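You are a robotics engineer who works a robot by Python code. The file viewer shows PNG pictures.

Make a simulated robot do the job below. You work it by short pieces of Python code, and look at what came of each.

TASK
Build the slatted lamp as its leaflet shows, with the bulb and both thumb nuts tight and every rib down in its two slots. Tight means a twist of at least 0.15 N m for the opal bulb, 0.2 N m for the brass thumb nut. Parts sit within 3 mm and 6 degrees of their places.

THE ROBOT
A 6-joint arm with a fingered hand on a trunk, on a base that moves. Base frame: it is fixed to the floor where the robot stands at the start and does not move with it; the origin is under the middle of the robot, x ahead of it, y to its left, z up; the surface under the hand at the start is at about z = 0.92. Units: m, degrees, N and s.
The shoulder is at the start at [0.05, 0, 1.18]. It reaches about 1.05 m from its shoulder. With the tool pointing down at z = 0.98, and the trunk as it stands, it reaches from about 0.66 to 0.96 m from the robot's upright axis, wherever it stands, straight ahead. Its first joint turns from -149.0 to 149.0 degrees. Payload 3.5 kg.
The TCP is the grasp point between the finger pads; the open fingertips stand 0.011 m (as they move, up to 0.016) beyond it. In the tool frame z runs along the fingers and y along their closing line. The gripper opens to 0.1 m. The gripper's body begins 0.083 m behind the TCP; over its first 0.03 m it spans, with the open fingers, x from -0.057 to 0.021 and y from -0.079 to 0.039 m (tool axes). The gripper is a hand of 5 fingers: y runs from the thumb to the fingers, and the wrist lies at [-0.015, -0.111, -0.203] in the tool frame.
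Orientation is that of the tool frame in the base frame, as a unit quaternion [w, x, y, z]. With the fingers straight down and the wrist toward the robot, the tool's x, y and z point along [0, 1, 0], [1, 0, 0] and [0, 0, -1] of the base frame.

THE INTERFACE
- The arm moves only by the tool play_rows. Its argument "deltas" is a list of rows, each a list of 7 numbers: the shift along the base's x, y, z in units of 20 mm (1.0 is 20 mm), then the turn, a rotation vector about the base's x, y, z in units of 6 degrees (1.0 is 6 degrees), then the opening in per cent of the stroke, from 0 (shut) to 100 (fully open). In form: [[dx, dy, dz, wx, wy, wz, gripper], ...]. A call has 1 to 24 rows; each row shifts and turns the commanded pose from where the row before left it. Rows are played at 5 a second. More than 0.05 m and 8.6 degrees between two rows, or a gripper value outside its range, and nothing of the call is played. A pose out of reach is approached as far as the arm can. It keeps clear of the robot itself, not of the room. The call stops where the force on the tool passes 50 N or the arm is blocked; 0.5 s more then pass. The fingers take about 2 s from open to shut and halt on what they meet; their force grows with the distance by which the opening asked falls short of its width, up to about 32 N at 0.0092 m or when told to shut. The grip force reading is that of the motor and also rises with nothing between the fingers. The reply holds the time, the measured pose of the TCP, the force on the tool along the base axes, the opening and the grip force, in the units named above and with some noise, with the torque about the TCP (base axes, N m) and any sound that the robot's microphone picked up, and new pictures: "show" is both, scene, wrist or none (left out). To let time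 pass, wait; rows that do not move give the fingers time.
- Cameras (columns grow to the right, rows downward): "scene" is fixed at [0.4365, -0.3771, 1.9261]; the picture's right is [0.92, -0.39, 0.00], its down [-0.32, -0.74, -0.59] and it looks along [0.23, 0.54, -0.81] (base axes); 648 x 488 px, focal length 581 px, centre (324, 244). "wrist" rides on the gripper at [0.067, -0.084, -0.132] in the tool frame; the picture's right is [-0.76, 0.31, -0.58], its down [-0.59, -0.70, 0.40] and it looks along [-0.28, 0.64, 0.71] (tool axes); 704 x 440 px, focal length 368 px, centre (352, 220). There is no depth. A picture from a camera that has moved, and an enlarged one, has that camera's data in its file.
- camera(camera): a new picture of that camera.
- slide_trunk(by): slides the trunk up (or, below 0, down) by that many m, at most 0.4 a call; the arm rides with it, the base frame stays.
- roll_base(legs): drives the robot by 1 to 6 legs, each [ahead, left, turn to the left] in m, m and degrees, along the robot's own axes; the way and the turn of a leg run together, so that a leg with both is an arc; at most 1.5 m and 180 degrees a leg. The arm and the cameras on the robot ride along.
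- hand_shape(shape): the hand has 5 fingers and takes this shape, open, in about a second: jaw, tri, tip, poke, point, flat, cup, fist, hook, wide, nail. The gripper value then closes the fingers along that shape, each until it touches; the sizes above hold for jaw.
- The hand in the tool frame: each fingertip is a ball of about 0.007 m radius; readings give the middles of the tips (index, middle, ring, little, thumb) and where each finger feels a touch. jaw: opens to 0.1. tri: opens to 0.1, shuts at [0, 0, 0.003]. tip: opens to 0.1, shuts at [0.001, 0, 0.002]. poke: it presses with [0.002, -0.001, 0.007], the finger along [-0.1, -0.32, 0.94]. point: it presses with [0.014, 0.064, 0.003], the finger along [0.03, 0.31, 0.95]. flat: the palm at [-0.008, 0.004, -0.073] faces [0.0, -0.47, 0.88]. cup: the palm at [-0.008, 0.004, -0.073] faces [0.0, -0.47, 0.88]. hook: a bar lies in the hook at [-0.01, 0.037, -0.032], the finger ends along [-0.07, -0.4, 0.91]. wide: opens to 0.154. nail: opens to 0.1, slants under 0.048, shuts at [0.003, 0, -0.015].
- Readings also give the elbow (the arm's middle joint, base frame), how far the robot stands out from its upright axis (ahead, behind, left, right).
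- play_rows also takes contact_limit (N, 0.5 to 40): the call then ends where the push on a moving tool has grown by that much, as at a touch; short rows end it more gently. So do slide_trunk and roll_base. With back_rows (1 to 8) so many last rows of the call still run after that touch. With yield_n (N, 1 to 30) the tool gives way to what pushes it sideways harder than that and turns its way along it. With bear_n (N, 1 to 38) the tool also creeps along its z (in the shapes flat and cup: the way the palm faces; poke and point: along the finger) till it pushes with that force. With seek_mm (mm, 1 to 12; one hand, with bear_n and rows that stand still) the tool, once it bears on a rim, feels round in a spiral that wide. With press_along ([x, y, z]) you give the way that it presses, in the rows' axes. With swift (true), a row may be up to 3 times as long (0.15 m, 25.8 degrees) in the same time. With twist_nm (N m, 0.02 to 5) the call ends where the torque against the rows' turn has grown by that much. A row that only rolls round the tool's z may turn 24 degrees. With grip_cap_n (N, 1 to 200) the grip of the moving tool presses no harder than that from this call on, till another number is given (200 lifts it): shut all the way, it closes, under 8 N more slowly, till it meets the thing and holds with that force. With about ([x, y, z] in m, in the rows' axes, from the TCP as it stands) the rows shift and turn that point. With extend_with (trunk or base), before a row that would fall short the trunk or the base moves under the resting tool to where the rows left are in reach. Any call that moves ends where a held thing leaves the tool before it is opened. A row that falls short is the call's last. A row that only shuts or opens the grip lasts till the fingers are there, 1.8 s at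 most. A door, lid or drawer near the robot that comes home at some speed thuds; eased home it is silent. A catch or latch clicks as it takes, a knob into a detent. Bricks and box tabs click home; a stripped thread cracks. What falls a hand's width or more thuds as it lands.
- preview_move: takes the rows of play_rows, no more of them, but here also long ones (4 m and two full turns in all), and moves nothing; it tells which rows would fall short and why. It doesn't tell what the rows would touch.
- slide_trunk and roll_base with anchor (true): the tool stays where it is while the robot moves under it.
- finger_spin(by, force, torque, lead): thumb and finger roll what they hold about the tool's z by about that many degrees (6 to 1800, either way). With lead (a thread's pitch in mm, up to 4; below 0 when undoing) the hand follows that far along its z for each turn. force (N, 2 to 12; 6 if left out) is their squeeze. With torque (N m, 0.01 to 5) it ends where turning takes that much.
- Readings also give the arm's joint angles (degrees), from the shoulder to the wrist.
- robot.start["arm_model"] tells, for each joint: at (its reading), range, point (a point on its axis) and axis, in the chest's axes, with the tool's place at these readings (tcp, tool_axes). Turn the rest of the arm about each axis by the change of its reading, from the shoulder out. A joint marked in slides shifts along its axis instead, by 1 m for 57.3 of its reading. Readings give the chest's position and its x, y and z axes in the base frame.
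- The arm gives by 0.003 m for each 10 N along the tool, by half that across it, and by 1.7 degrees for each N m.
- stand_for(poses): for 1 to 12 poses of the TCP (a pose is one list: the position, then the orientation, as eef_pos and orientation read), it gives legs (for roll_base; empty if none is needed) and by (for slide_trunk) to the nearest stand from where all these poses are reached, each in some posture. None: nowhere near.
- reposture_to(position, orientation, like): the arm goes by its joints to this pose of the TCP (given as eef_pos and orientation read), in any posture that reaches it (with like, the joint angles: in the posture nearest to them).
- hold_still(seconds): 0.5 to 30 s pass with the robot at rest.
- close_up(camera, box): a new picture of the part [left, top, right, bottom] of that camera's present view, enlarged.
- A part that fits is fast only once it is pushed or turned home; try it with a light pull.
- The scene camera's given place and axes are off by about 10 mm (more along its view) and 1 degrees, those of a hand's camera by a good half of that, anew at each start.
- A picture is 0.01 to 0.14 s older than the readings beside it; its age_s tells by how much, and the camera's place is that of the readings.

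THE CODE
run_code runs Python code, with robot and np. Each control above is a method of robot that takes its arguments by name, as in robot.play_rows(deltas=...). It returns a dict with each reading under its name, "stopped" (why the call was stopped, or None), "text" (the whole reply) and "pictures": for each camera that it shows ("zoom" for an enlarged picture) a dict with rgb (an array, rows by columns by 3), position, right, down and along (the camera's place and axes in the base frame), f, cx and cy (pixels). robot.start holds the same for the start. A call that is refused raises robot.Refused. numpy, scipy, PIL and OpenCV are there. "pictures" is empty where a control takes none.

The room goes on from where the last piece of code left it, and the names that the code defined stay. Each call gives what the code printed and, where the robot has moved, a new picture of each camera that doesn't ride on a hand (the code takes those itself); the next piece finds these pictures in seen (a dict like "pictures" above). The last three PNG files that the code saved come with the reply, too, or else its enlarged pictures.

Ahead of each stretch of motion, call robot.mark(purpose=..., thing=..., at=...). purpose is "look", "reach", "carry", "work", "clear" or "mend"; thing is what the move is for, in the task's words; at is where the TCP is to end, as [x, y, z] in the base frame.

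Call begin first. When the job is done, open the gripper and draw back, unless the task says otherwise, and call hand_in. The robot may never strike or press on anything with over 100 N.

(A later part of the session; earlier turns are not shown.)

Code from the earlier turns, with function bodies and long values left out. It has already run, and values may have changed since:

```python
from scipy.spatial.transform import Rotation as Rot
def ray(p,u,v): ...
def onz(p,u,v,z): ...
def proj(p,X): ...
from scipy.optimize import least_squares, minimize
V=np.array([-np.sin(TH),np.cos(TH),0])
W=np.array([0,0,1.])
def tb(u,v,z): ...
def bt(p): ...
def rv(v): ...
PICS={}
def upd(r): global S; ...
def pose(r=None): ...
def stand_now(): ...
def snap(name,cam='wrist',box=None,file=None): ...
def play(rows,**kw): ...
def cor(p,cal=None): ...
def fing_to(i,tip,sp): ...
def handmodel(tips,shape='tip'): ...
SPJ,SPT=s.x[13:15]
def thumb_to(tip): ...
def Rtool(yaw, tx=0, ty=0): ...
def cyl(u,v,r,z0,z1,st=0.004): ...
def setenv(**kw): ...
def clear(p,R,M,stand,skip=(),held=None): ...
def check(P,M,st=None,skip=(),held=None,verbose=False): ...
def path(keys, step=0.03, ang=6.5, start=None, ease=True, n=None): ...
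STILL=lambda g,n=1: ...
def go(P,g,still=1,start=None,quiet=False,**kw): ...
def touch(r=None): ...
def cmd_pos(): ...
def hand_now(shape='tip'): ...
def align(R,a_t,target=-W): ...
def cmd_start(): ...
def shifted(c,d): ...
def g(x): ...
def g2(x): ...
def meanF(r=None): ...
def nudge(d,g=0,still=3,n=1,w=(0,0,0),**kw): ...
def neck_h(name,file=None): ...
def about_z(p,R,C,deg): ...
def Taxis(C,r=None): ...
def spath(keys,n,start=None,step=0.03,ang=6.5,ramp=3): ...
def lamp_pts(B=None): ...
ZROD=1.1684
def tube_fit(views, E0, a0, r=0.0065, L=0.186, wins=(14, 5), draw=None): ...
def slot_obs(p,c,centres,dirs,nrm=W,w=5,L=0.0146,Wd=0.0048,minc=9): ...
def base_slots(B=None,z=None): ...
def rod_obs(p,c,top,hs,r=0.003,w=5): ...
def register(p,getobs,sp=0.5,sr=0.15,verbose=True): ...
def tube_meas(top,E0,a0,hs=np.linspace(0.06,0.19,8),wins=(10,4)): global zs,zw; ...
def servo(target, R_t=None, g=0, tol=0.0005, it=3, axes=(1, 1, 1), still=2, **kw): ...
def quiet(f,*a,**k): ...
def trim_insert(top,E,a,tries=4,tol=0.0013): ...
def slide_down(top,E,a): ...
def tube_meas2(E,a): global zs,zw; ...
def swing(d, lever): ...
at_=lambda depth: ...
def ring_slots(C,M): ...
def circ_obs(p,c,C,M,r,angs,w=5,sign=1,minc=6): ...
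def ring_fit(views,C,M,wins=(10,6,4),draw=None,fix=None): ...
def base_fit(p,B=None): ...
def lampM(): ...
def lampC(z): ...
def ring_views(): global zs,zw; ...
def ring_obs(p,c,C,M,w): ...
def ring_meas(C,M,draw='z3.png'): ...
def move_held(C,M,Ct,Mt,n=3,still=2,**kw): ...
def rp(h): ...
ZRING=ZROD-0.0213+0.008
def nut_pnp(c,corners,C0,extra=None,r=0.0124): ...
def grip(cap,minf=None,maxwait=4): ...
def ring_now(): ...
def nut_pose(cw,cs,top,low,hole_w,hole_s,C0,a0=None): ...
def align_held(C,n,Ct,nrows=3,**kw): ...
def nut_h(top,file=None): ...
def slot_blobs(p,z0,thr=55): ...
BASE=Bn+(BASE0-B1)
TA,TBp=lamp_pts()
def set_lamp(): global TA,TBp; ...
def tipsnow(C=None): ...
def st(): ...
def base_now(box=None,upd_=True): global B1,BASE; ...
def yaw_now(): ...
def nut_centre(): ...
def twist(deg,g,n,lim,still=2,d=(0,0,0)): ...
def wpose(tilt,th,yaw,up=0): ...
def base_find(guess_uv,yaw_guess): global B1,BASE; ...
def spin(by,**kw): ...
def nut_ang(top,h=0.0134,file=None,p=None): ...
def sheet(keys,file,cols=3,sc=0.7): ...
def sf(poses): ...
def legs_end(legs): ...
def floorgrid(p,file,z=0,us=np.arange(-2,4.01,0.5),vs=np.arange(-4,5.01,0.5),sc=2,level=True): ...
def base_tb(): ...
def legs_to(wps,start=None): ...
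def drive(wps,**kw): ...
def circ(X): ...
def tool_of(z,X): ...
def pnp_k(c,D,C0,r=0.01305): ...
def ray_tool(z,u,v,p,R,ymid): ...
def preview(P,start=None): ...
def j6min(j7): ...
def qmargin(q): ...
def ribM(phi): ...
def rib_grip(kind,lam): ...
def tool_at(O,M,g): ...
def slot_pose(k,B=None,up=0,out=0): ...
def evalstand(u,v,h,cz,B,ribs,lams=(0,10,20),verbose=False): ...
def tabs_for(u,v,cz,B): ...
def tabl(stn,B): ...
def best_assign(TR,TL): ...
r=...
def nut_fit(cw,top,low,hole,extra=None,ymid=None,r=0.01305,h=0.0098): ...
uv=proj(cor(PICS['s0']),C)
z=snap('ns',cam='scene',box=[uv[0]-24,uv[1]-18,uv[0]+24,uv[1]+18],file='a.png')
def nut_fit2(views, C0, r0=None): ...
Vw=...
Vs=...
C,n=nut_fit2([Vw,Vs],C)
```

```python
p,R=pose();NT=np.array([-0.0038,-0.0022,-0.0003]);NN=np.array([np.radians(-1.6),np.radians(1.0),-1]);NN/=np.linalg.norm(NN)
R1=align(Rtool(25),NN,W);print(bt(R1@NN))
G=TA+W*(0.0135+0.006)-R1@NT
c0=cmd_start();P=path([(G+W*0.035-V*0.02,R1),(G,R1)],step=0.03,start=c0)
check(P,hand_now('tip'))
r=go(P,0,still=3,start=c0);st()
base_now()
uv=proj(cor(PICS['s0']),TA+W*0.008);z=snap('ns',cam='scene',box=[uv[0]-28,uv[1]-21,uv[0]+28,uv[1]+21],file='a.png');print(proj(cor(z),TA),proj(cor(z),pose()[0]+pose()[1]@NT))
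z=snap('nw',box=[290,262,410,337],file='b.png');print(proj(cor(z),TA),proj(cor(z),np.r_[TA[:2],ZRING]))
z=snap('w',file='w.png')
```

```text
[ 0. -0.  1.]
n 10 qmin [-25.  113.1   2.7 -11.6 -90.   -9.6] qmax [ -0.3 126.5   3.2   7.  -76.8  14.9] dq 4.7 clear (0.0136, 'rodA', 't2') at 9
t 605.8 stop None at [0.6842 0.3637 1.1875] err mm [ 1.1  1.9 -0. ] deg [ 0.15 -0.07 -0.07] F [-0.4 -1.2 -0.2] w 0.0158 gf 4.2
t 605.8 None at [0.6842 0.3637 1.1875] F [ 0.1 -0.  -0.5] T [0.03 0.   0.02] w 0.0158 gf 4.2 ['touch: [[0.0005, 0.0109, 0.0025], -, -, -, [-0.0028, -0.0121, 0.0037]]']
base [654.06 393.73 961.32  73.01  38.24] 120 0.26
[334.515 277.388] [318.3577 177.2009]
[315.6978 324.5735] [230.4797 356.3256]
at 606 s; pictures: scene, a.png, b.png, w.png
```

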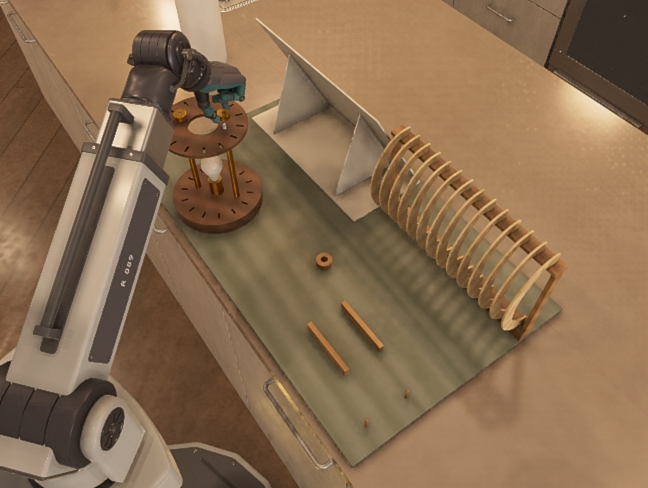

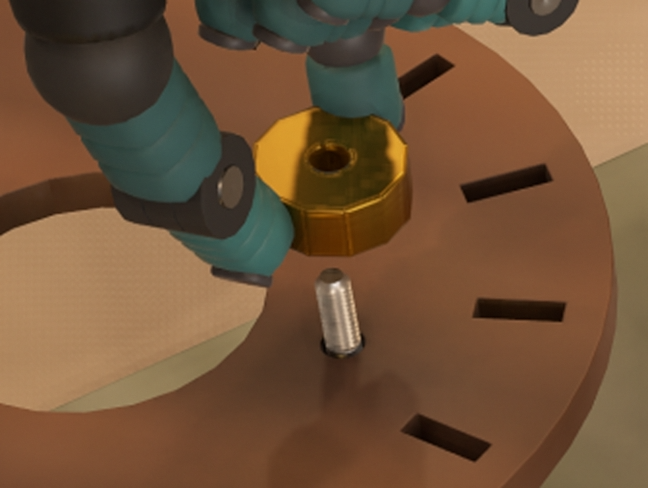

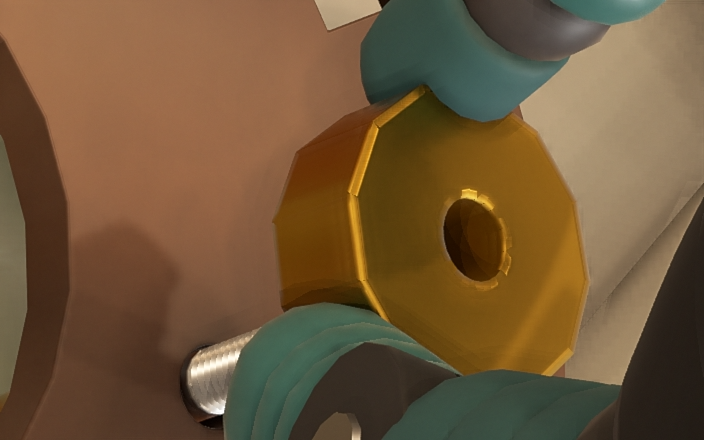

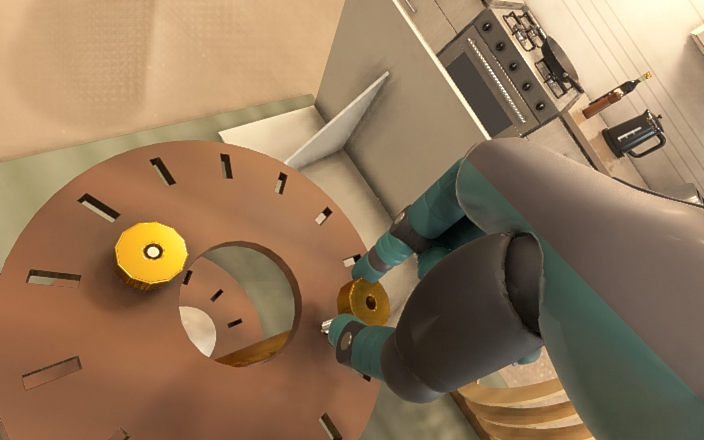

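```python
uv=proj(cor(PICS['s0']),lampC(ZRING));z=snap('rs',cam='scene',box=[uv[0]-54,uv[1]-40,uv[0]+54,uv[1]+41]);RC,RM=ring_fit([cor(z)],lampC(ZRING),lampM(),fix=np.array([.02,.02,30,30,30,.02]));print(bt(RC),bt(lampC(ZRING)),np.degrees(Rot.from_matrix(RM@lampM().T).as_rotvec()))
zw=snap('rw',box=[0,130,400,380],file='a.png')
def reg_ring(zw,x0=None):
    c0=cor(zw);x=np.zeros(6) if x0 is None else x0.copy()
    for w in(14,9,6,4):
        O=ring_obs(zw,shifted(c0,x),RC,RM,w)
        X=np.array([o[0] for o in O]);G_=np.array([o[1] for o in O]);E_=np.array([o[2] for o in O])
        s=least_squares(lambda x:np.r_[((proj(shifted(c0,x),X)-E_)*G_).sum(1)/0.7,x[:3]/3,x[3:]/0.3],x,loss='soft_l1');x=s.x
    print('reg n',len(O),'shift',bt(x[:3]).round(2),'rot',bt(x[3:]).round(3),'med',np.median(abs(s.fun[:-6])).round(2));return x
x=reg_ring(zw)
cw=shifted(cor(PICS['nw']),x);print(proj(cw,np.r_[TA[:2],ZRING]))
def tri2(obs):
    A=np.zeros((3,3));b=np.zeros(3);L=[]
    for c,u,v in obs:
        o,d=ray(c,u,v);M=np.eye(3)-np.outer(d,d);A+=M;b+=M@o;L.append((M,o))
    X=np.linalg.solve(A,b);return X,max(np.linalg.norm(M@(X-o)) for M,o in L)*1000
cs=cor(PICS['ns']);Cn,e=tri2([(cw,474,239),(cs,331,157)]);rod=onz(cs,331,275,ZROD);print(bt(Cn),e,'rod',bt(rod),bt(TA),'off',bt(Cn-rod)*1000)
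```

```text
ring fit n [91] med 0.23
[0.6534 0.3927 1.1551] [0.654  0.3939 1.1551] [ 0.0054 -0.0356 -0.0954]
reg n 49 shift [0.76 0.31 0.4 ] rot [ 0.067 -0.216  0.06 ] med 0.3
[219.6379 373.0001]
[0.6864 0.3595 1.1903] 0.33359536265887746 rod [0.6826 0.3584 1.1684] [0.6828 0.3575 1.1684] off [ 3.8811  1.1283 21.9349]
at 606 s; pictures: a.png
```

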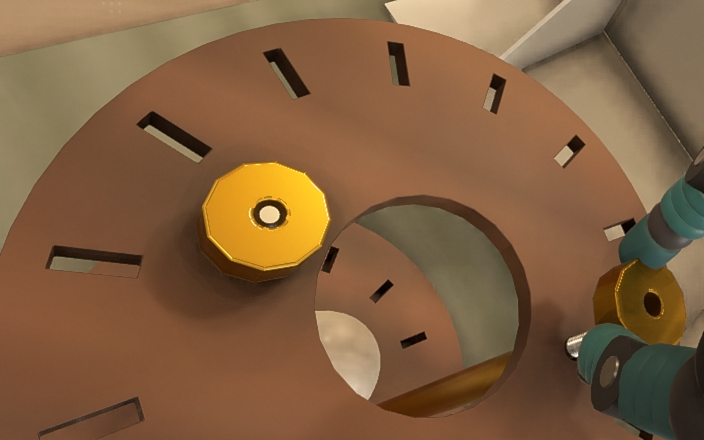

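```python
r=nudge([-3.8,-1.4,-5.0],g=0,still=3,n=2)
uv=proj(cor(PICS['s0']),TA+W*0.008);z=snap('ns',cam='scene',box=[uv[0]-28,uv[1]-21,uv[0]+28,uv[1]+21],file='a.png')
z=snap('nw',box=[290,262,410,337],file='b.png');zw=snap('rw',box=[0,130,400,380]);x=reg_ring(zw,x)
```

```text
t 606.9 None moved [-3.9 -2.7 -5.5] at [0.6803 0.361  1.182 ] F [-0.2 -0.3 -0.4] T [-0.01 -0.01 -0.01] w 0.0158 gf 4.5
reg n 62 shift [ 0.91 -0.7   0.06] rot [ 0.202 -0.086 -0.002] med 0.37
at 607 s; pictures: scene, a.png, b.png
```

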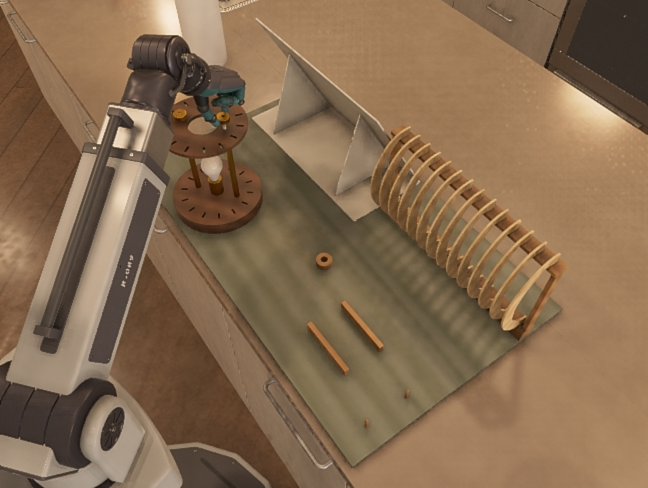

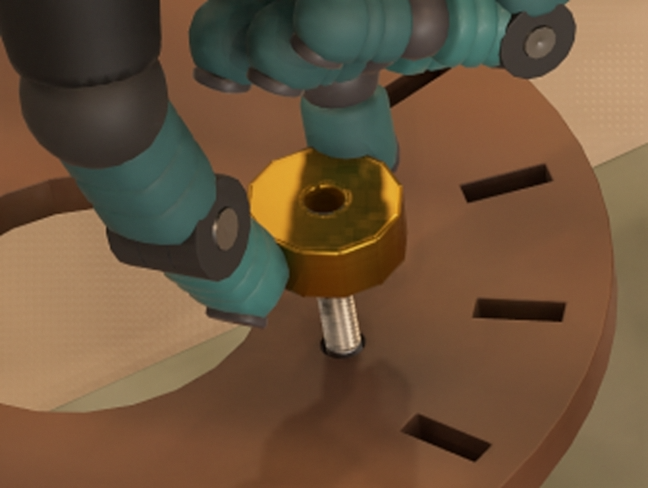

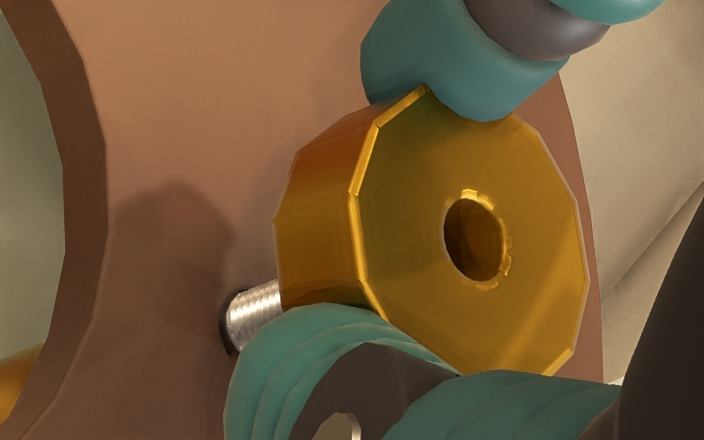

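```python
cw=shifted(cor(PICS['nw']),x);cs=cor(PICS['ns']);Cn,e=tri2([(cw,474,239),(cs,326,199)]);print(bt(Cn),e,'off',bt(Cn-rod)*1000,bt(Cn-TA)*1000)
hb,e=tri2([(cw,250,322),(cs,343,345)]);print('rod foot',bt(hb),e,bt(Cn-hb)*1000)
print(bt(cmd_pos()),bt(pose()[0]))
```

```text
[0.6832 0.3568 1.1851] 0.24606893082158676 off [ 0.6669 -1.5887 16.6951] [ 0.4773 -0.7379 16.6951]
rod foot [0.6821 0.3573 1.1542] 0.10261451733472195 [ 1.109  -0.5521 30.8501]
[0.6795 0.3606 1.1828] [0.6803 0.361  1.182 ]
at 607 s; pictures: scene
```

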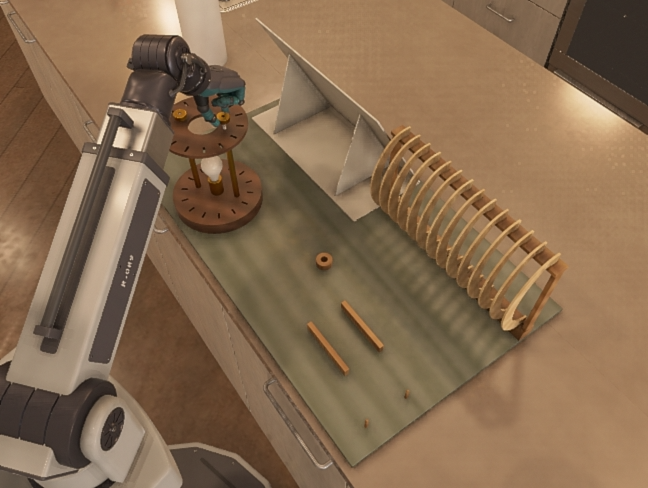

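```python
p0=pose()[0]
rows=[list(map(float,np.r_[tb(-0.6,0.9,-1.5)/20,0,0,0,0]))]+[[0,0,-1.5/20,0,0,0,0]]*7+STILL(0,2)
r=play(rows,contact_limit=3);st();print(bt(pose()[0]-p0)*1000)
z=snap('ns',cam='scene',box=[uv[0]-28,uv[1]-21,uv[0]+28,uv[1]+21],file='a.png')
z=snap('nw',box=[290,262,410,337],file='b.png');print(nut_h(TA))
```

```text
t 609.1 None at [0.6796 0.3614 1.1711] F [-0.5  0.9  0.6] T [-0.    0.04  0.04] w 0.015 gf 4.9 ['touch: [[-0.0002, 0.0108, 0.003], -, -, -, [-0.0011, -0.0119, 0.0033]]']
[ -0.7185   0.4623 -10.9   ]
18.25
at 609 s; pictures: scene, a.png, b.png
```

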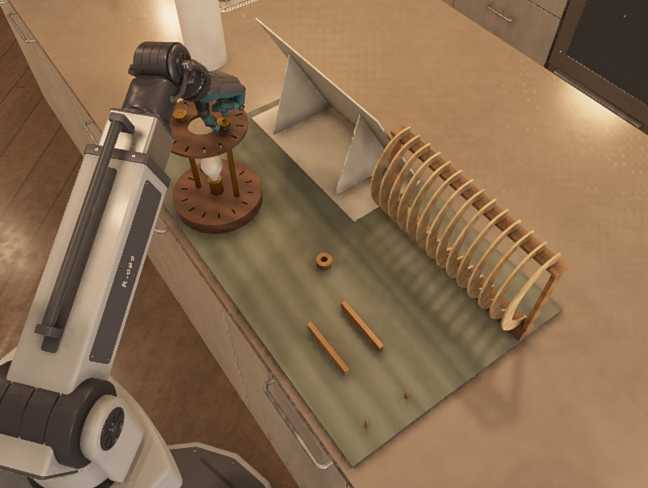

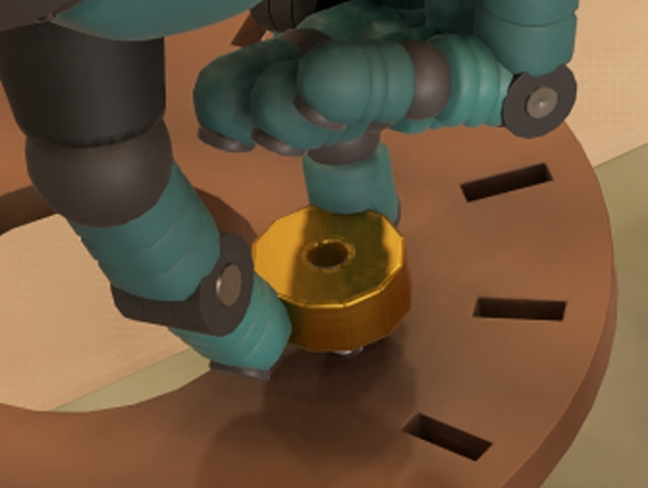

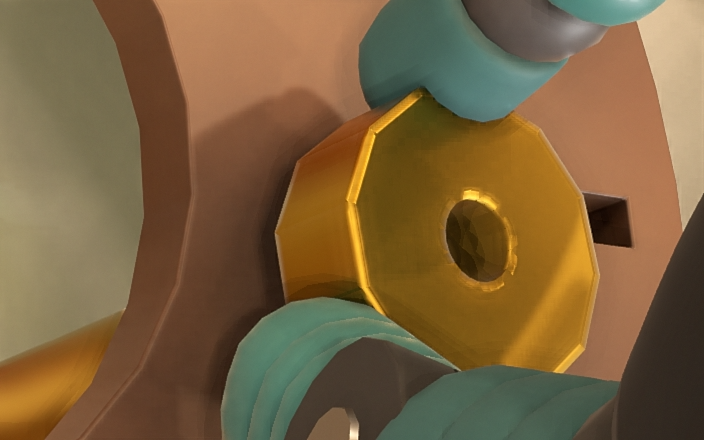

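```python
p,R=pose();X=onz(cor(PICS['nw']),478,240,ZRING+0.018);o=R.T@(X-p)*1000;print(o,(R.T@(TA-p)*1000))
robot.mark(purpose='work',thing='brass thumb nut',at=list(map(float,np.r_[TA[:2],1.168])))
R1=Rtool(25);w=bt(np.degrees(Rot.from_matrix(R1@R.T).as_rotvec()))
d=bt(R@np.array([o[0]-0.5,o[1]+1.0,0]));d[2]=0.8;print(d,w)
r=play(STILL(28,1),grip_cap_n=200)
r=nudge(d,g=28,still=2,n=1,w=w)
z=snap('nw',box=[290,262,410,337],file='b.png');print(nut_h(TA,'a.png'));touch()
```

```text
[-5.3836 -0.0736 -1.8625] [-4.816   1.1164  2.8486]
[ 3.3173 -4.9438  0.8   ] [0.8755 1.648  0.0737]
t 611.4 None moved [ 3.  -4.9  0.7] at [0.6828 0.3563 1.1715] F [ 0.1 -0.1 -0.4] T [ 0.01 -0.01 -0.04] w 0.0304 gf 0.1
18.35
['mean force: [0.15, -0.03, -0.37]', 'ft_torque: [0.01, -0.01, -0.04]', 'fingertips: [[-0.0003, 0.021, 0.0042], [-0.0088, -0.0119, -0.0322], [-0.0236, -0.0159, -0.041], [-0.0332, -0.0161, -0.0491], [0.0016, -0.0217, 0.0022]]']
at 611 s; pictures: scene, b.png, a.png
```

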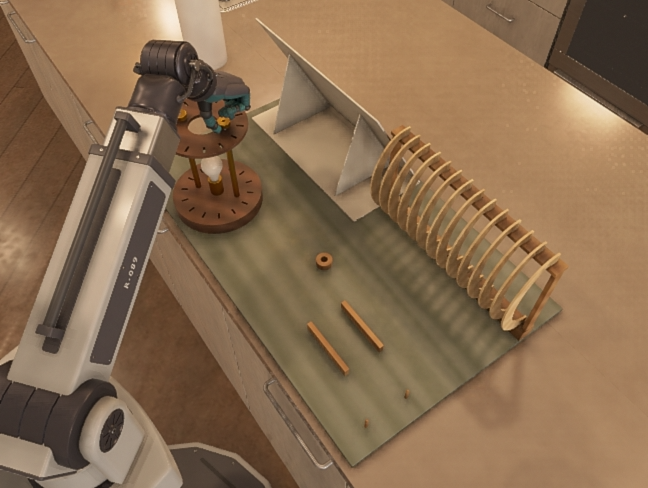

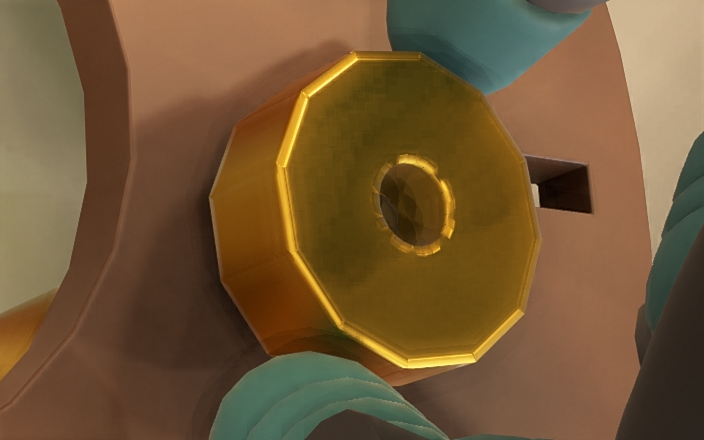

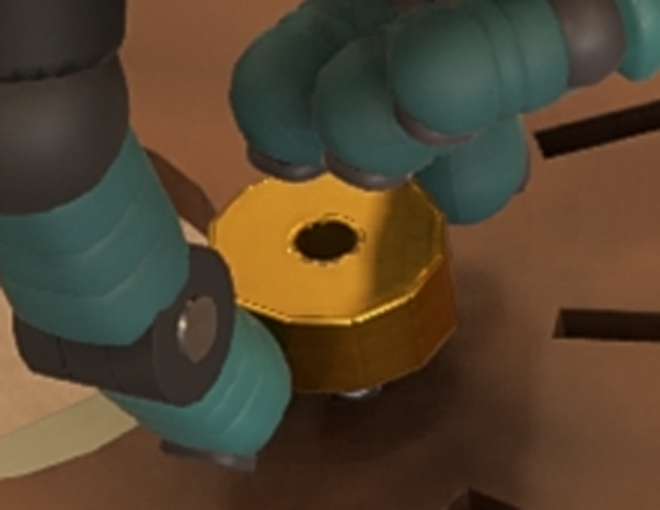

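```python
p,R=pose();X=onz(cor(PICS['nw']),413,204,ZRING+0.018);o=R.T@(X-p)*1000;print(o)
if abs(o[0]-0.5)<1.6:
    r=spin(400,force=6,lead=1.0);base_now();print(nut_h(TA,'a.png'));tipsnow(np.r_[TA[:2],ZRING])
```

```text
[ 1.9821 -1.5416 -1.602 ]
['time: 636.1', 'mean force: [0.32, -0.51, -0.14]', 'width: 0.0276', 'fingers rolled: 397.0', 'strokes: 11'] [0.6829 0.3565 1.1704]
base [654.01 393.68 961.32  73.01  38.23] 120 0.25
16.8
tips [[14.6, 14.5, 11.1], [-7.9, -13.4, 51.9], [-15.5, -15.7, 11.8]]
at 636 s; pictures: scene, a.png
```

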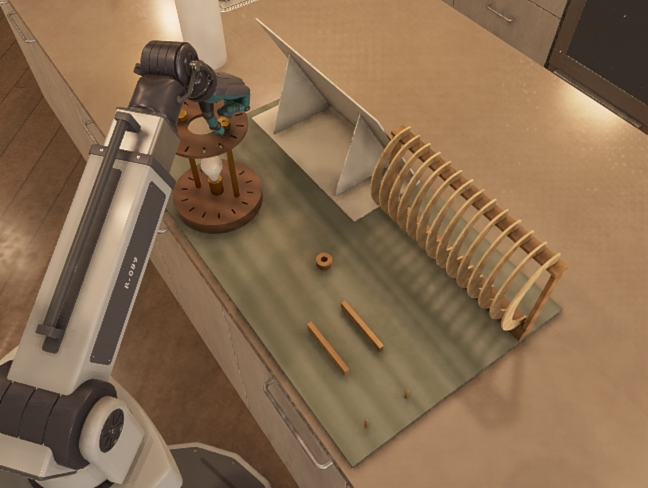

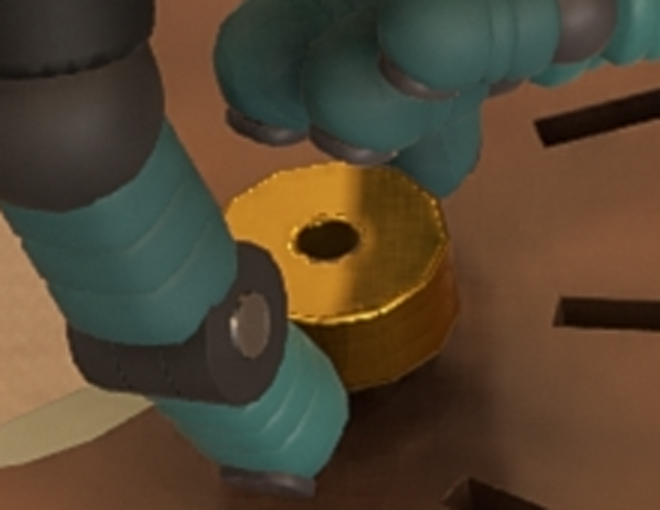

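```python
r=spin(1080,force=7,lead=0.7);base_now();print(nut_h(TA,'a.png'));tipsnow(np.r_[TA[:2],ZRING])
```

```text
['time: 716.5', 'mean force: [-0.12, -0.1, -0.01]', 'width: 0.0', 'fingers rolled: 897.0', 'strokes: 24', 'stopped: the grip shut on nothing'] [0.6774 0.3495 1.1702]
Traceback (most recent call last):
  File "code196", line 1, in <module>
    r=spin(1080,force=7,lead=0.7);base_now();print(nut_h(TA,'a.png'));tipsnow(np.r_[TA[:2],ZRING])
                                  ~~~~~~~~^^
  File "code137", line 9, in base_now
    Bn,n,m=base_fit(z,B1);Bn,n,m=base_fit(z,Bn);print('base',Bn.round(2),n,round(m,2))
           ~~~~~~~~^^^^^^
  File "code102", line 6, in base_fit
    s=least_squares(lambda x:((proj(c,C0+tb(x[0],x[1],0)/1000+(X-C0)@rv([0,0,x[2]]).T)-E_)*G).sum(1),[0,0,0],loss='soft_l1',f_scale=0.7)
  File "code102", line 6, in <lambda>
    s=least_squares(lambda x:((proj(c,C0+tb(x[0],x[1],0)/1000+(X-C0)@rv([0,0,x[2]]).T)-E_)*G).sum(1),[0,0,0],loss='soft_l1',f_scale=0.7)
                                                               ~^~~
ValueError: operands could not be broadcast together with shapes (0,) (3,)
at 717 s; pictures: scene, 953_zoom.png
```

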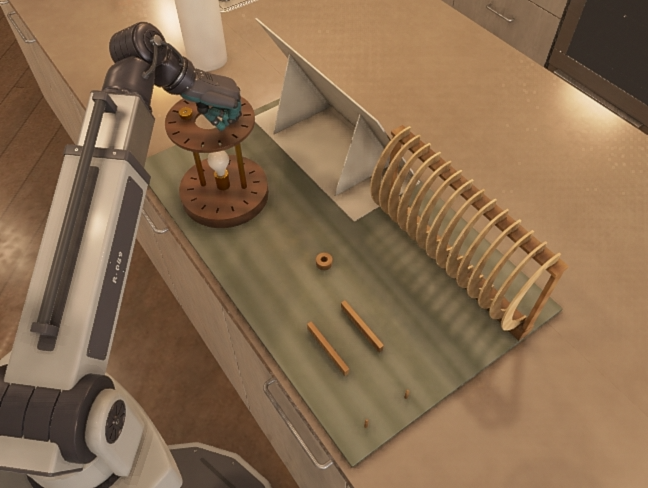

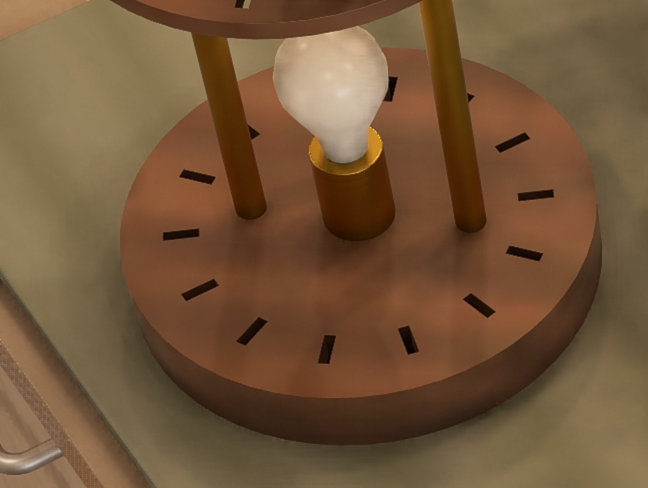

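```python
print(S['text'])
base_find(np.array([0.672,0.400]),42);print(yaw_now());tipsnow(np.r_[TA[:2],ZRING])
uv=proj(cor(PICS['s0']),TA);z=snap('ns',cam='scene',box=[uv[0]-50,uv[1]-35,uv[0]+30,uv[1]+25],file='b.png')
z=snap('w',file='w.png')
```

```text
time: 716.5
eef_pos: [0.5882, 0.4848, 1.1702]
orientation: [0.006, 0.716, 0.698, -0.002]
contact_force: [1.4, 1.4, -0.9]
mean force: [-0.12, -0.1, -0.01]
ft_torque: [-0.03, 0.01, 0.0]
width: 0.0
grip_force: 8.6
shape: tip
fingertips: [[0.0036, 0.0035, 0.0014], [-0.0078, -0.0144, -0.0457], [-0.0234, -0.0206, -0.0552], [-0.0323, -0.017, -0.0637], [-0.0001, -0.0052, 0.0034]]
joint angles: [-31.2, 110.3, 0.0, 4.2, -32.4, -90.6, 54.9]
elbow: [0.4305, 0.3937, 1.3376]
trunk travel left (down, up): [-0.675, 0.035]
robot x, y, heading: [0.1707, 0.0033, 28.6]
stands out: [0.64, 0.33, 0.356, 0.31]
chest position: [0.1706, 0.0028, 1.1797]
chest axes: [[0.8777, 0.4792, 0.0008], [-0.4792, 0.8777, -0.0012], [-0.0013, 0.0007, 1.0]]
stops so far: 1, the hardest at 59 N
fingers rolled: 897.0
strokes: 24
stopped: the grip shut on nothing
11 [0.6728 0.3994] 50.745731587830086
[672.7974 399.3968 961.3197  73.0114  50.7796] 110 0.25563684503506856
[672.7391 399.5953 961.3197  73.0114  50.8179] [0.7087 0.3703 1.1684] [0.6368 0.4289 1.1684]
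-13.656785836779212
tips [[-27.1, -18.1, 13.7], [-47.3, -24.3, 60.8], [-36.4, -19.6, 11.7]]
at 717 s; pictures: a.png, b.png, w.png
```

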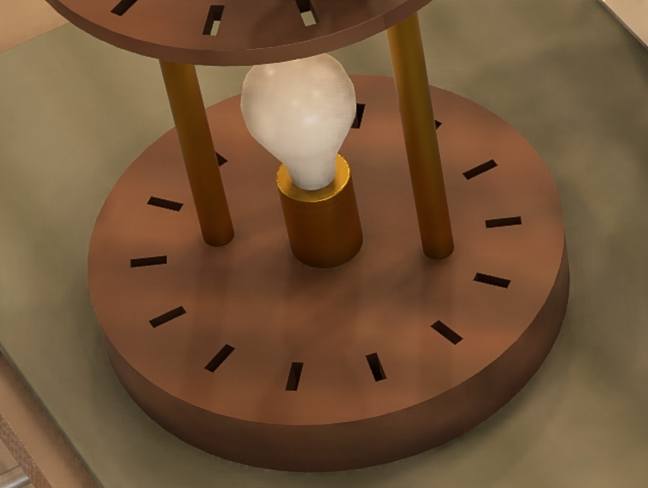

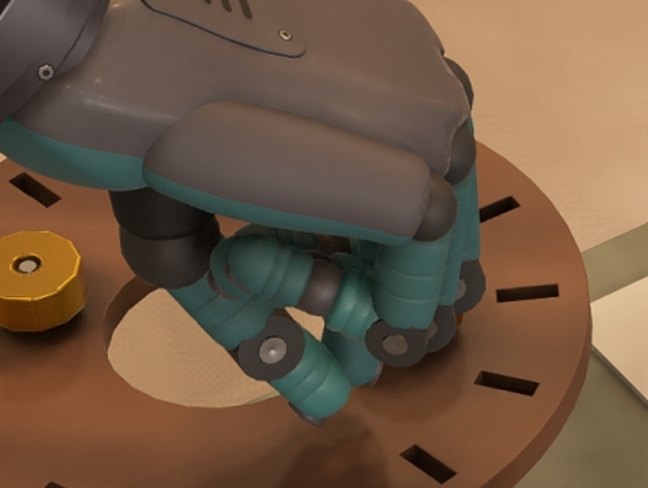

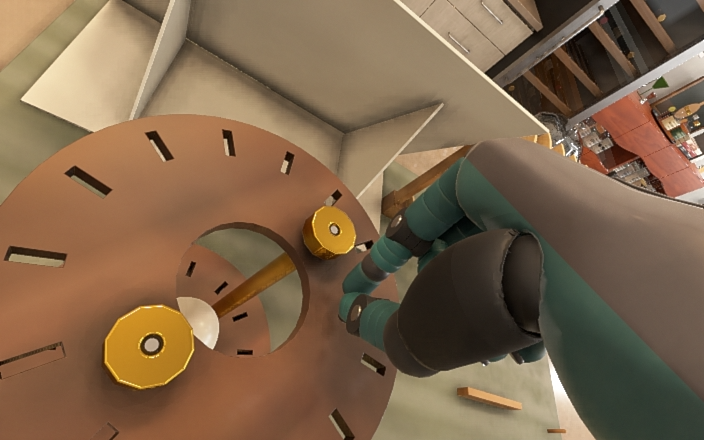

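```python
c0=cmd_start();p,R=c0;R1=Rtool(25);G=np.r_[TA[:2],1.1680]+R1[:,1]*0.001
P=path([(p+W*0.015,R),((p+G)/2+W*0.021,Rtool(5)),(G+W*0.020,R1),(G+W*0.009,R1)],step=0.014,ang=7,start=c0)
robot.mark(purpose='mend',thing='brass thumb nut',at=list(map(float,G)))
r=go(P,[0,0]+[30]*(len(P)-2),still=3,start=c0);tipsnow(np.r_[TA[:2],ZRING]);print(bt(cmd_pos()),bt(G))
z=snap('wz',box=[308,279,388,329],file='w.png');c=cor(z);print(proj(c,TA));print(nut_h(TA,'a.png'))
```

```text
t 719.1 stop None at [0.7092 0.3702 1.178 ] err mm [-0.4 -0.5  1. ] deg [-0.16 -0.02 -0.18] F [-0.1 -0.1 -0.3] w 0.0274 gf 0.1
tips [[20.2, 9.2, 18.4], [-6.6, -13.1, 54.6], [-19.8, -10.6, 19.5]]
[0.7093 0.3703 1.1772] [0.7096 0.3707 1.168 ]
[365.8795 205.9434]
14.15
at 719 s; pictures: scene, w.png, a.png
```

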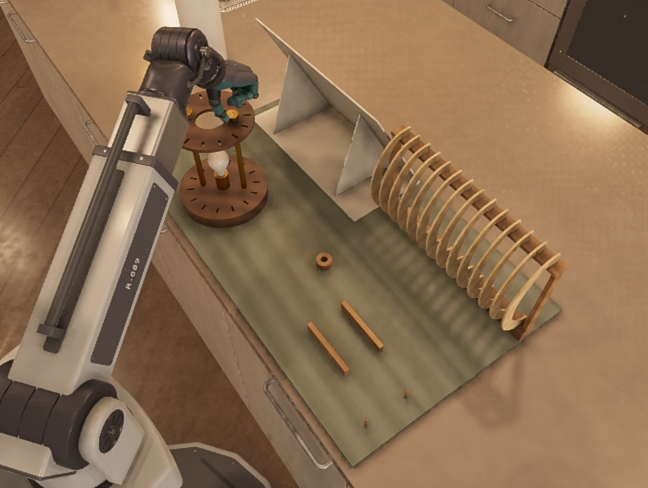

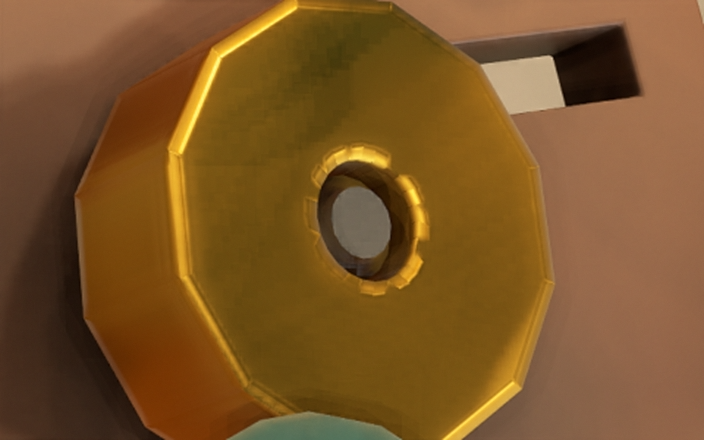

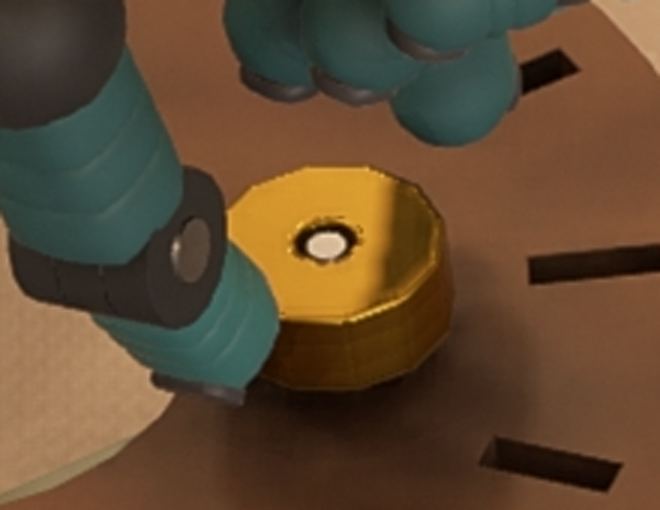

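```python
p,R=pose();X=onz(c,361,222,ZROD);o=R.T@(X-p)*1000;print(o)
d=bt(R@np.array([o[0]-0.7,o[1]+1.0,0]));d[2]=-9.4;print(d)
r=nudge(d,g=30,still=2,n=3);tipsnow(np.r_[TA[:2],ZRING])
z=snap('wz',box=[318,262,398,312],file='w.png');c=cor(z);print(proj(c,X))
```

```text
[ 0.2853 -1.4548  9.6006]
[-0.2387 -0.5673 -9.4   ]
t 720.2 None moved [ 0.  -1.7 -9.7] at [0.7093 0.3684 1.1683] F [-0.   0.1 -0.1] T [0.   0.02 0.02] w 0.0274 gf 0.0
tips [[20.3, 7.5, 8.7], [-6.6, -14.9, 44.9], [-19.8, -12.4, 9.8]]
[386.0297 303.7141]
at 720 s; pictures: scene, w.png
```

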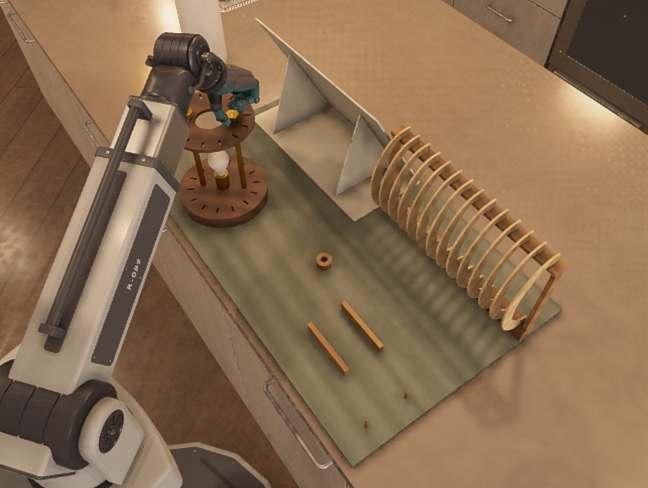

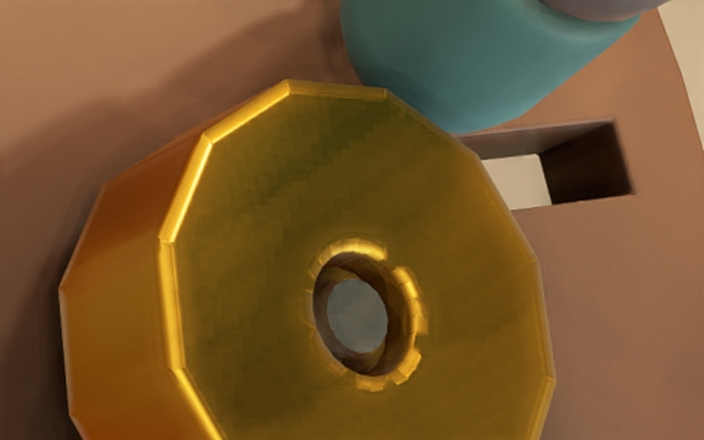

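```python
robot.mark(purpose='work',thing='brass thumb nut',at=list(map(float,pose()[0])))
a0=nut_ang(TA,h=0.0138)-BASE[4]
r=spin(300,force=11)
try: base_now()
except Exception as e: print('base moved');base_find(BASE[:2]/1000,BASE[4])
a1=nut_ang(TA,h=0.0136,file='a.png')-BASE[4];print('turned',(a1-a0+27)%30-27,nut_h(TA));tipsnow(np.r_[TA[:2],ZRING])
z=snap('wz',box=[318,262,398,312],file='w.png')
```

```text
nut angle 19.7 off [-0.74  0.06 -0.02] score 877
['time: 727.5', 'mean force: [-0.03, -0.68, -0.14]', 'width: 0.0271', 'fingers rolled: 49.0', 'strokes: 2', 'stopped: it turns too hard, or the strokes slip, at about 0.21 N m'] [0.7089 0.369  1.1682]
base [673.13 398.8  961.32  73.01  50.13] 110 0.25
nut angle 5.3 off [-0.72  0.53  0.1 ] score 1038
turned -13.705783646405493 14.15
tips [[18.6, 9.4, 9.3], [-9.5, -14.2, 51.9], [-20.6, -10.3, 10.1]]
at 727 s; pictures: scene, a.png, w.png
```

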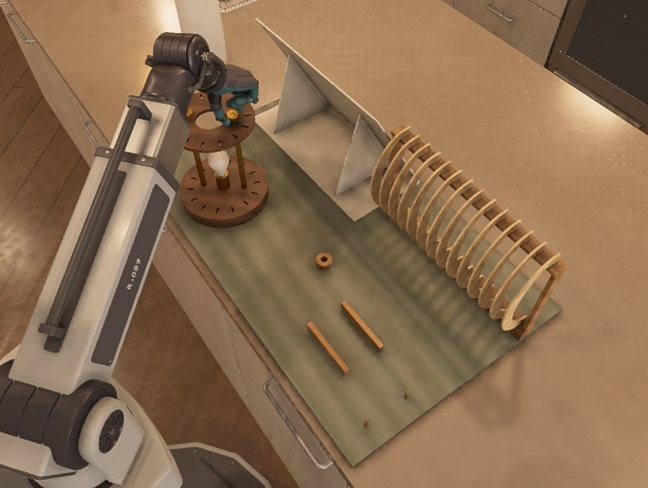

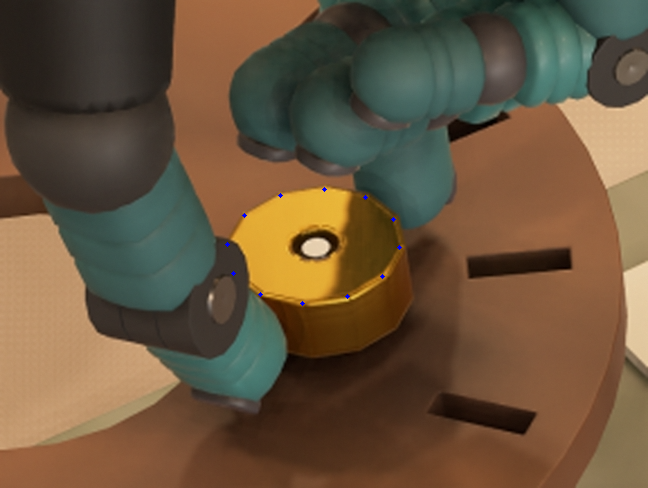

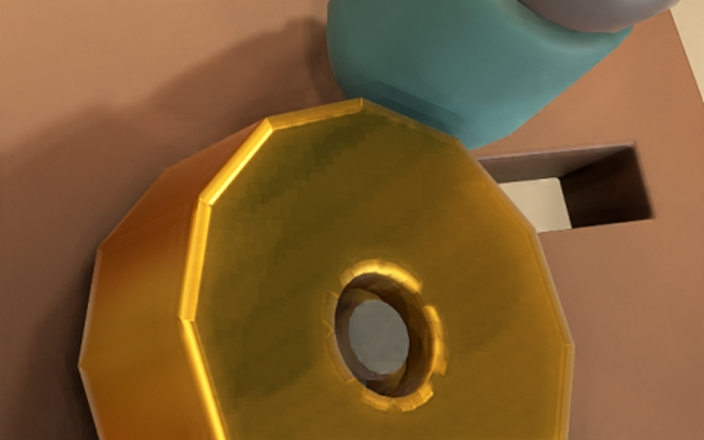

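```python
a0=a1
r=spin(120,force=12)
try: base_now()
except Exception as e: print('base moved');base_find(BASE[:2]/1000,BASE[4])
a1=nut_ang(TA,h=0.0136,file='a.png')-BASE[4];print('turned',(a1-a0+27)%30-27,nut_h(TA));tipsnow(np.r_[TA[:2],ZRING])
z=snap('wz',box=[318,262,398,312],file='w.png')
```

```text
['time: 734.7', 'mean force: [-0.05, -0.72, 0.51]', 'width: 0.0272', 'fingers rolled: 51.0', 'strokes: 2', 'stopped: it turns too hard, or the strokes slip, at about 0.29 N m'] [0.7089 0.369  1.1682]
base [672.86 399.09 961.32  73.01  50.13] 110 0.25
nut angle 3.7 off [-0.73  0.52  0.09] score 1109
turned -1.6357704991754858 14.15
tips [[18.9, 9.1, 9.3], [-8.8, -13.6, 51.1], [-21.8, -9.0, 10.4]]
at 735 s; pictures: scene, a.png, w.png
```

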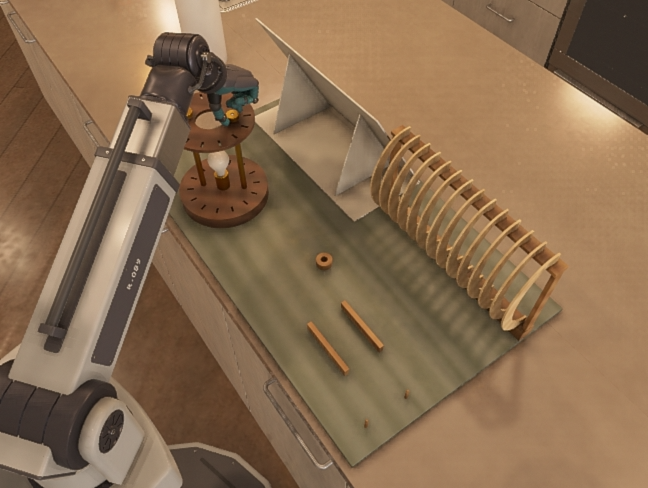

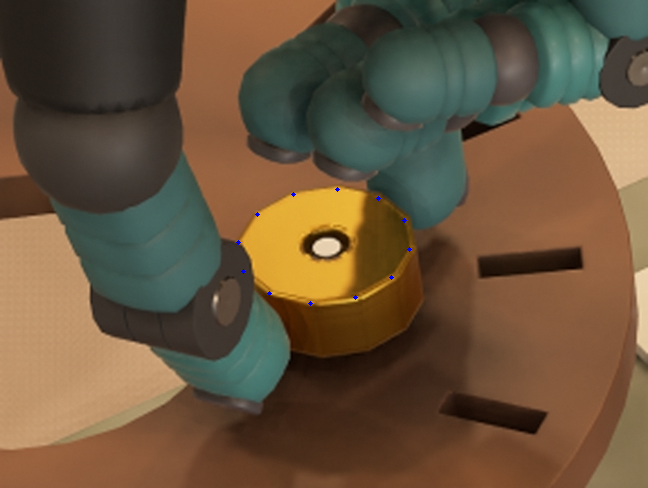

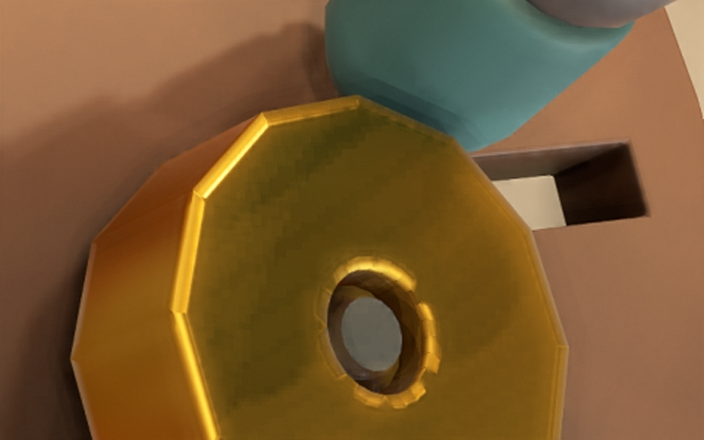

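```python
c0=cmd_start();p,R=c0
TH=-44;Cc=lampC(0.931);dpiv=-90-90-TH/2;dirp=tb(np.cos(np.radians(dpiv)),np.sin(np.radians(dpiv)),0);PV=Cc+dirp*0.098
print('end centre',bt(PV+rv([0,0,TH])@(Cc-PV)),BASE[4]+TH)
R1=Rtool(dpiv+180);G=lampC(ZRING-0.008)-dirp*0.0588
a_=bt(TA);b_=bt(TBp);setenv(nutA=cyl(a_[0],a_[1],0.013,1.158,1.169),nutB=cyl(b_[0],b_[1],0.013,1.158,1.169))
ringpts=np.concatenate([cyl(BASE[0]/1000,BASE[1]/1000,r_,z_,z_+1e-4)[:max(8,int(2*np.pi*r_/0.004))] for r_ in np.arange(0.030,0.0876,0.00383) for z_ in (1.147,1.151,1.155)]);setenv(ring=ringpts)
tips=np.array([[0.008,0.0445,0.002],[-0.0095,0.044,0.0044],[-0.0234,-0.0165,-0.0405],[-0.0333,-0.0154,-0.0499],[0,-0.046,0.003]]);Mh=handmodel(tips,'tri')
for dz in (0.01,0,-0.005): print(dz,clear(G+W*dz,R1,Mh,stand_now()))
for i in (0,1): print((fing_to(i,np.array([[0.008,0.035,0.002],[-0.0095,0.035,0.004]][i]),SPJ)*1000).round(0).tolist())
print((thumb_to(np.array([0,-0.036,0.003]))*1000).round(0).tolist())
robot.mark(purpose='mend',thing='lamp base',at=list(map(float,G)))
P=path([(p+W*0.016,R),(G+W*0.045,R1)],step=0.02,start=c0)
r=go(P,[30,30]+[60]*(len(P)-2),still=0,start=c0)
r=upd(robot.hand_shape(shape='tri'))
r=go([(G+W*h,R1) for h in (0.04,0.033,0.026,0.02)],76,still=2,start=P[-1]);touch();tipsnow(lampC(ZRING))
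uv=proj(cor(PICS['s0']),lampC(ZRING));z=snap('rs',cam='scene',box=[uv[0]-54,uv[1]-50,uv[0]+66,uv[1]+40],file='a.png');z=snap('w',file='w.png')
```

```text
end centre [0.6728 0.3259 0.931 ] 6.172175413697843
0.01 (0.009, 'ring', 'f12')
0 (0.0093, 'ring', 'f02')
-0.005 (0.0065, 'ring', 'f21')
[[10.0, 22.0, -79.0], [8.0, 44.0, -36.0], [8.0, 43.0, -10.0], [8.0, 35.0, 2.0]]
[[-9.0, 22.0, -79.0], [-10.0, 50.0, -37.0], [-10.0, 46.0, -5.0], [-10.0, 35.0, 4.0]]
[[0.0, -19.0, -87.0], [0.0, -43.0, -45.0], [0.0, -46.0, -15.0], [0.0, -36.0, 3.0]]
t 736.1 stop None at [0.7264 0.4216 1.1927] err mm [-0.9  0.3  0.6] deg [ 0.16  0.01 -0.25] F [-0.1 -0.1  0.2] w 0.0596 gf 0.1
t 738.4 stop None at [0.7274 0.422  1.1668] err mm [ 0.1  0.7 -0.3] deg [ 0.16  0.01 -0.15] F [0.7 0.1 0.5] w 0.0763 gf 0.0
['mean force: [0.18, -0.1, -0.25]', 'ft_torque: [0.02, -0.01, 0.02]', 'fingertips: [[0.009, 0.0447, 0.0035], [-0.0099, 0.0452, 0.0039], [-0.0244, -0.0172, -0.041], [-0.0329, -0.0153, -0.0489], [-0.0002, -0.0449, 0.0031]]']
tips [[92.7, 47.7, 8.3], [100.2, 30.4, 7.8], [13.0, 5.8, 8.6]]
at 738 s; pictures: scene, a.png, w.png
```

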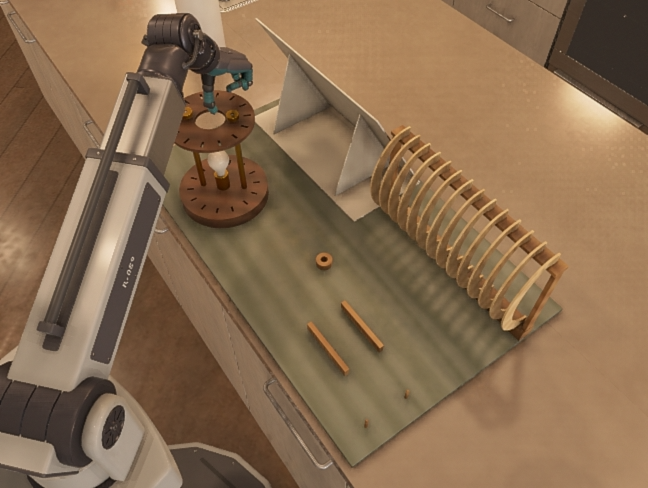

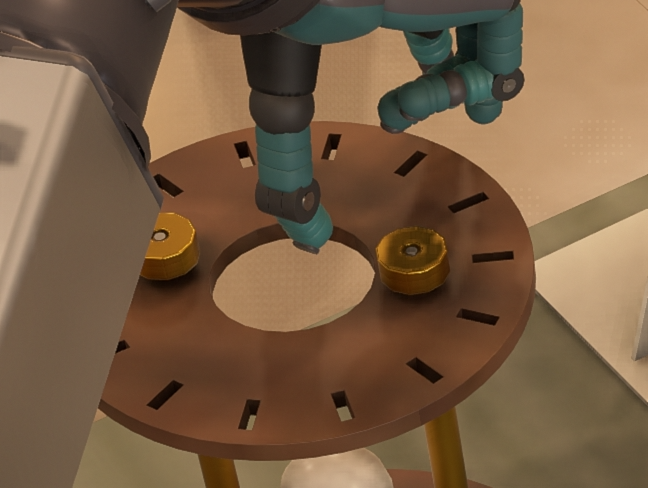

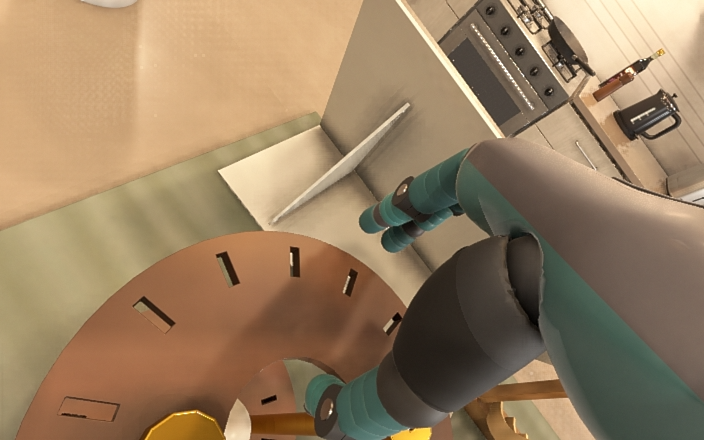

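```python
r=nudge([0,-0.4,-20],g=76,still=1,n=4,contact_limit=5)
assert not r['stopped']
r=play(STILL(44,1)+STILL(44,1));st()
if r['grip_force']>10:
    p,R=pose();ax=np.cross(W,dirp)
    def wpose(tilt,th,up=0):
        M=rv([0,0,th])@rv(ax*tilt);return (PV+M@(p-PV)+W*up, M@R)
    ths=TH*np.array([0.02,0.08,0.17,0.29,0.42,0.55,0.68,0.80,0.90,0.97,1.0])
    P=[wpose(0.7,0,0.001),wpose(1.5,0,0.002)]+[wpose(2,t,0.002) for t in ths]+[wpose(1.3,TH,0.0015),wpose(0.6,TH,0.0005),wpose(0.2,TH,0),wpose(0,TH,0)]
    r=go(P[:8],44,still=0);st()
    if not r['stopped'] and r['grip_force']>5: r=go(P[8:],44,still=1,start=P[7]);st()
    z=snap('a',cam='scene',box=[160,70,360,250],file='b.png')
    r=play(STILL(72,1));st()
base_find(np.array([0.673,0.328]),8)
```

```text
t 739.6 None moved [ -0.8  -0.2 -19.6] at [0.7266 0.4218 1.1472] F [0.2 0.2 0. ] T [-0.01 -0.01 -0.01] w 0.0762 gf 0.1
t 741.3 None at [0.7293 0.4217 1.144 ] F [-0.6  0.5 -2.1] T [ 0.49 -0.01 -0.27] w 0.0368 gf 5.3 []
2 [0.6728 0.3351] -1.9756808353175068
[675.0457 398.1484 961.3197  73.0114 -53.4606] 109 0.23590599617398095
[674.9874 398.3469 961.3197  73.0114 -53.4224] [0.6377 0.3707 1.1684] [0.7122 0.426  1.1684]
at 742 s; pictures: scene, a.png
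```

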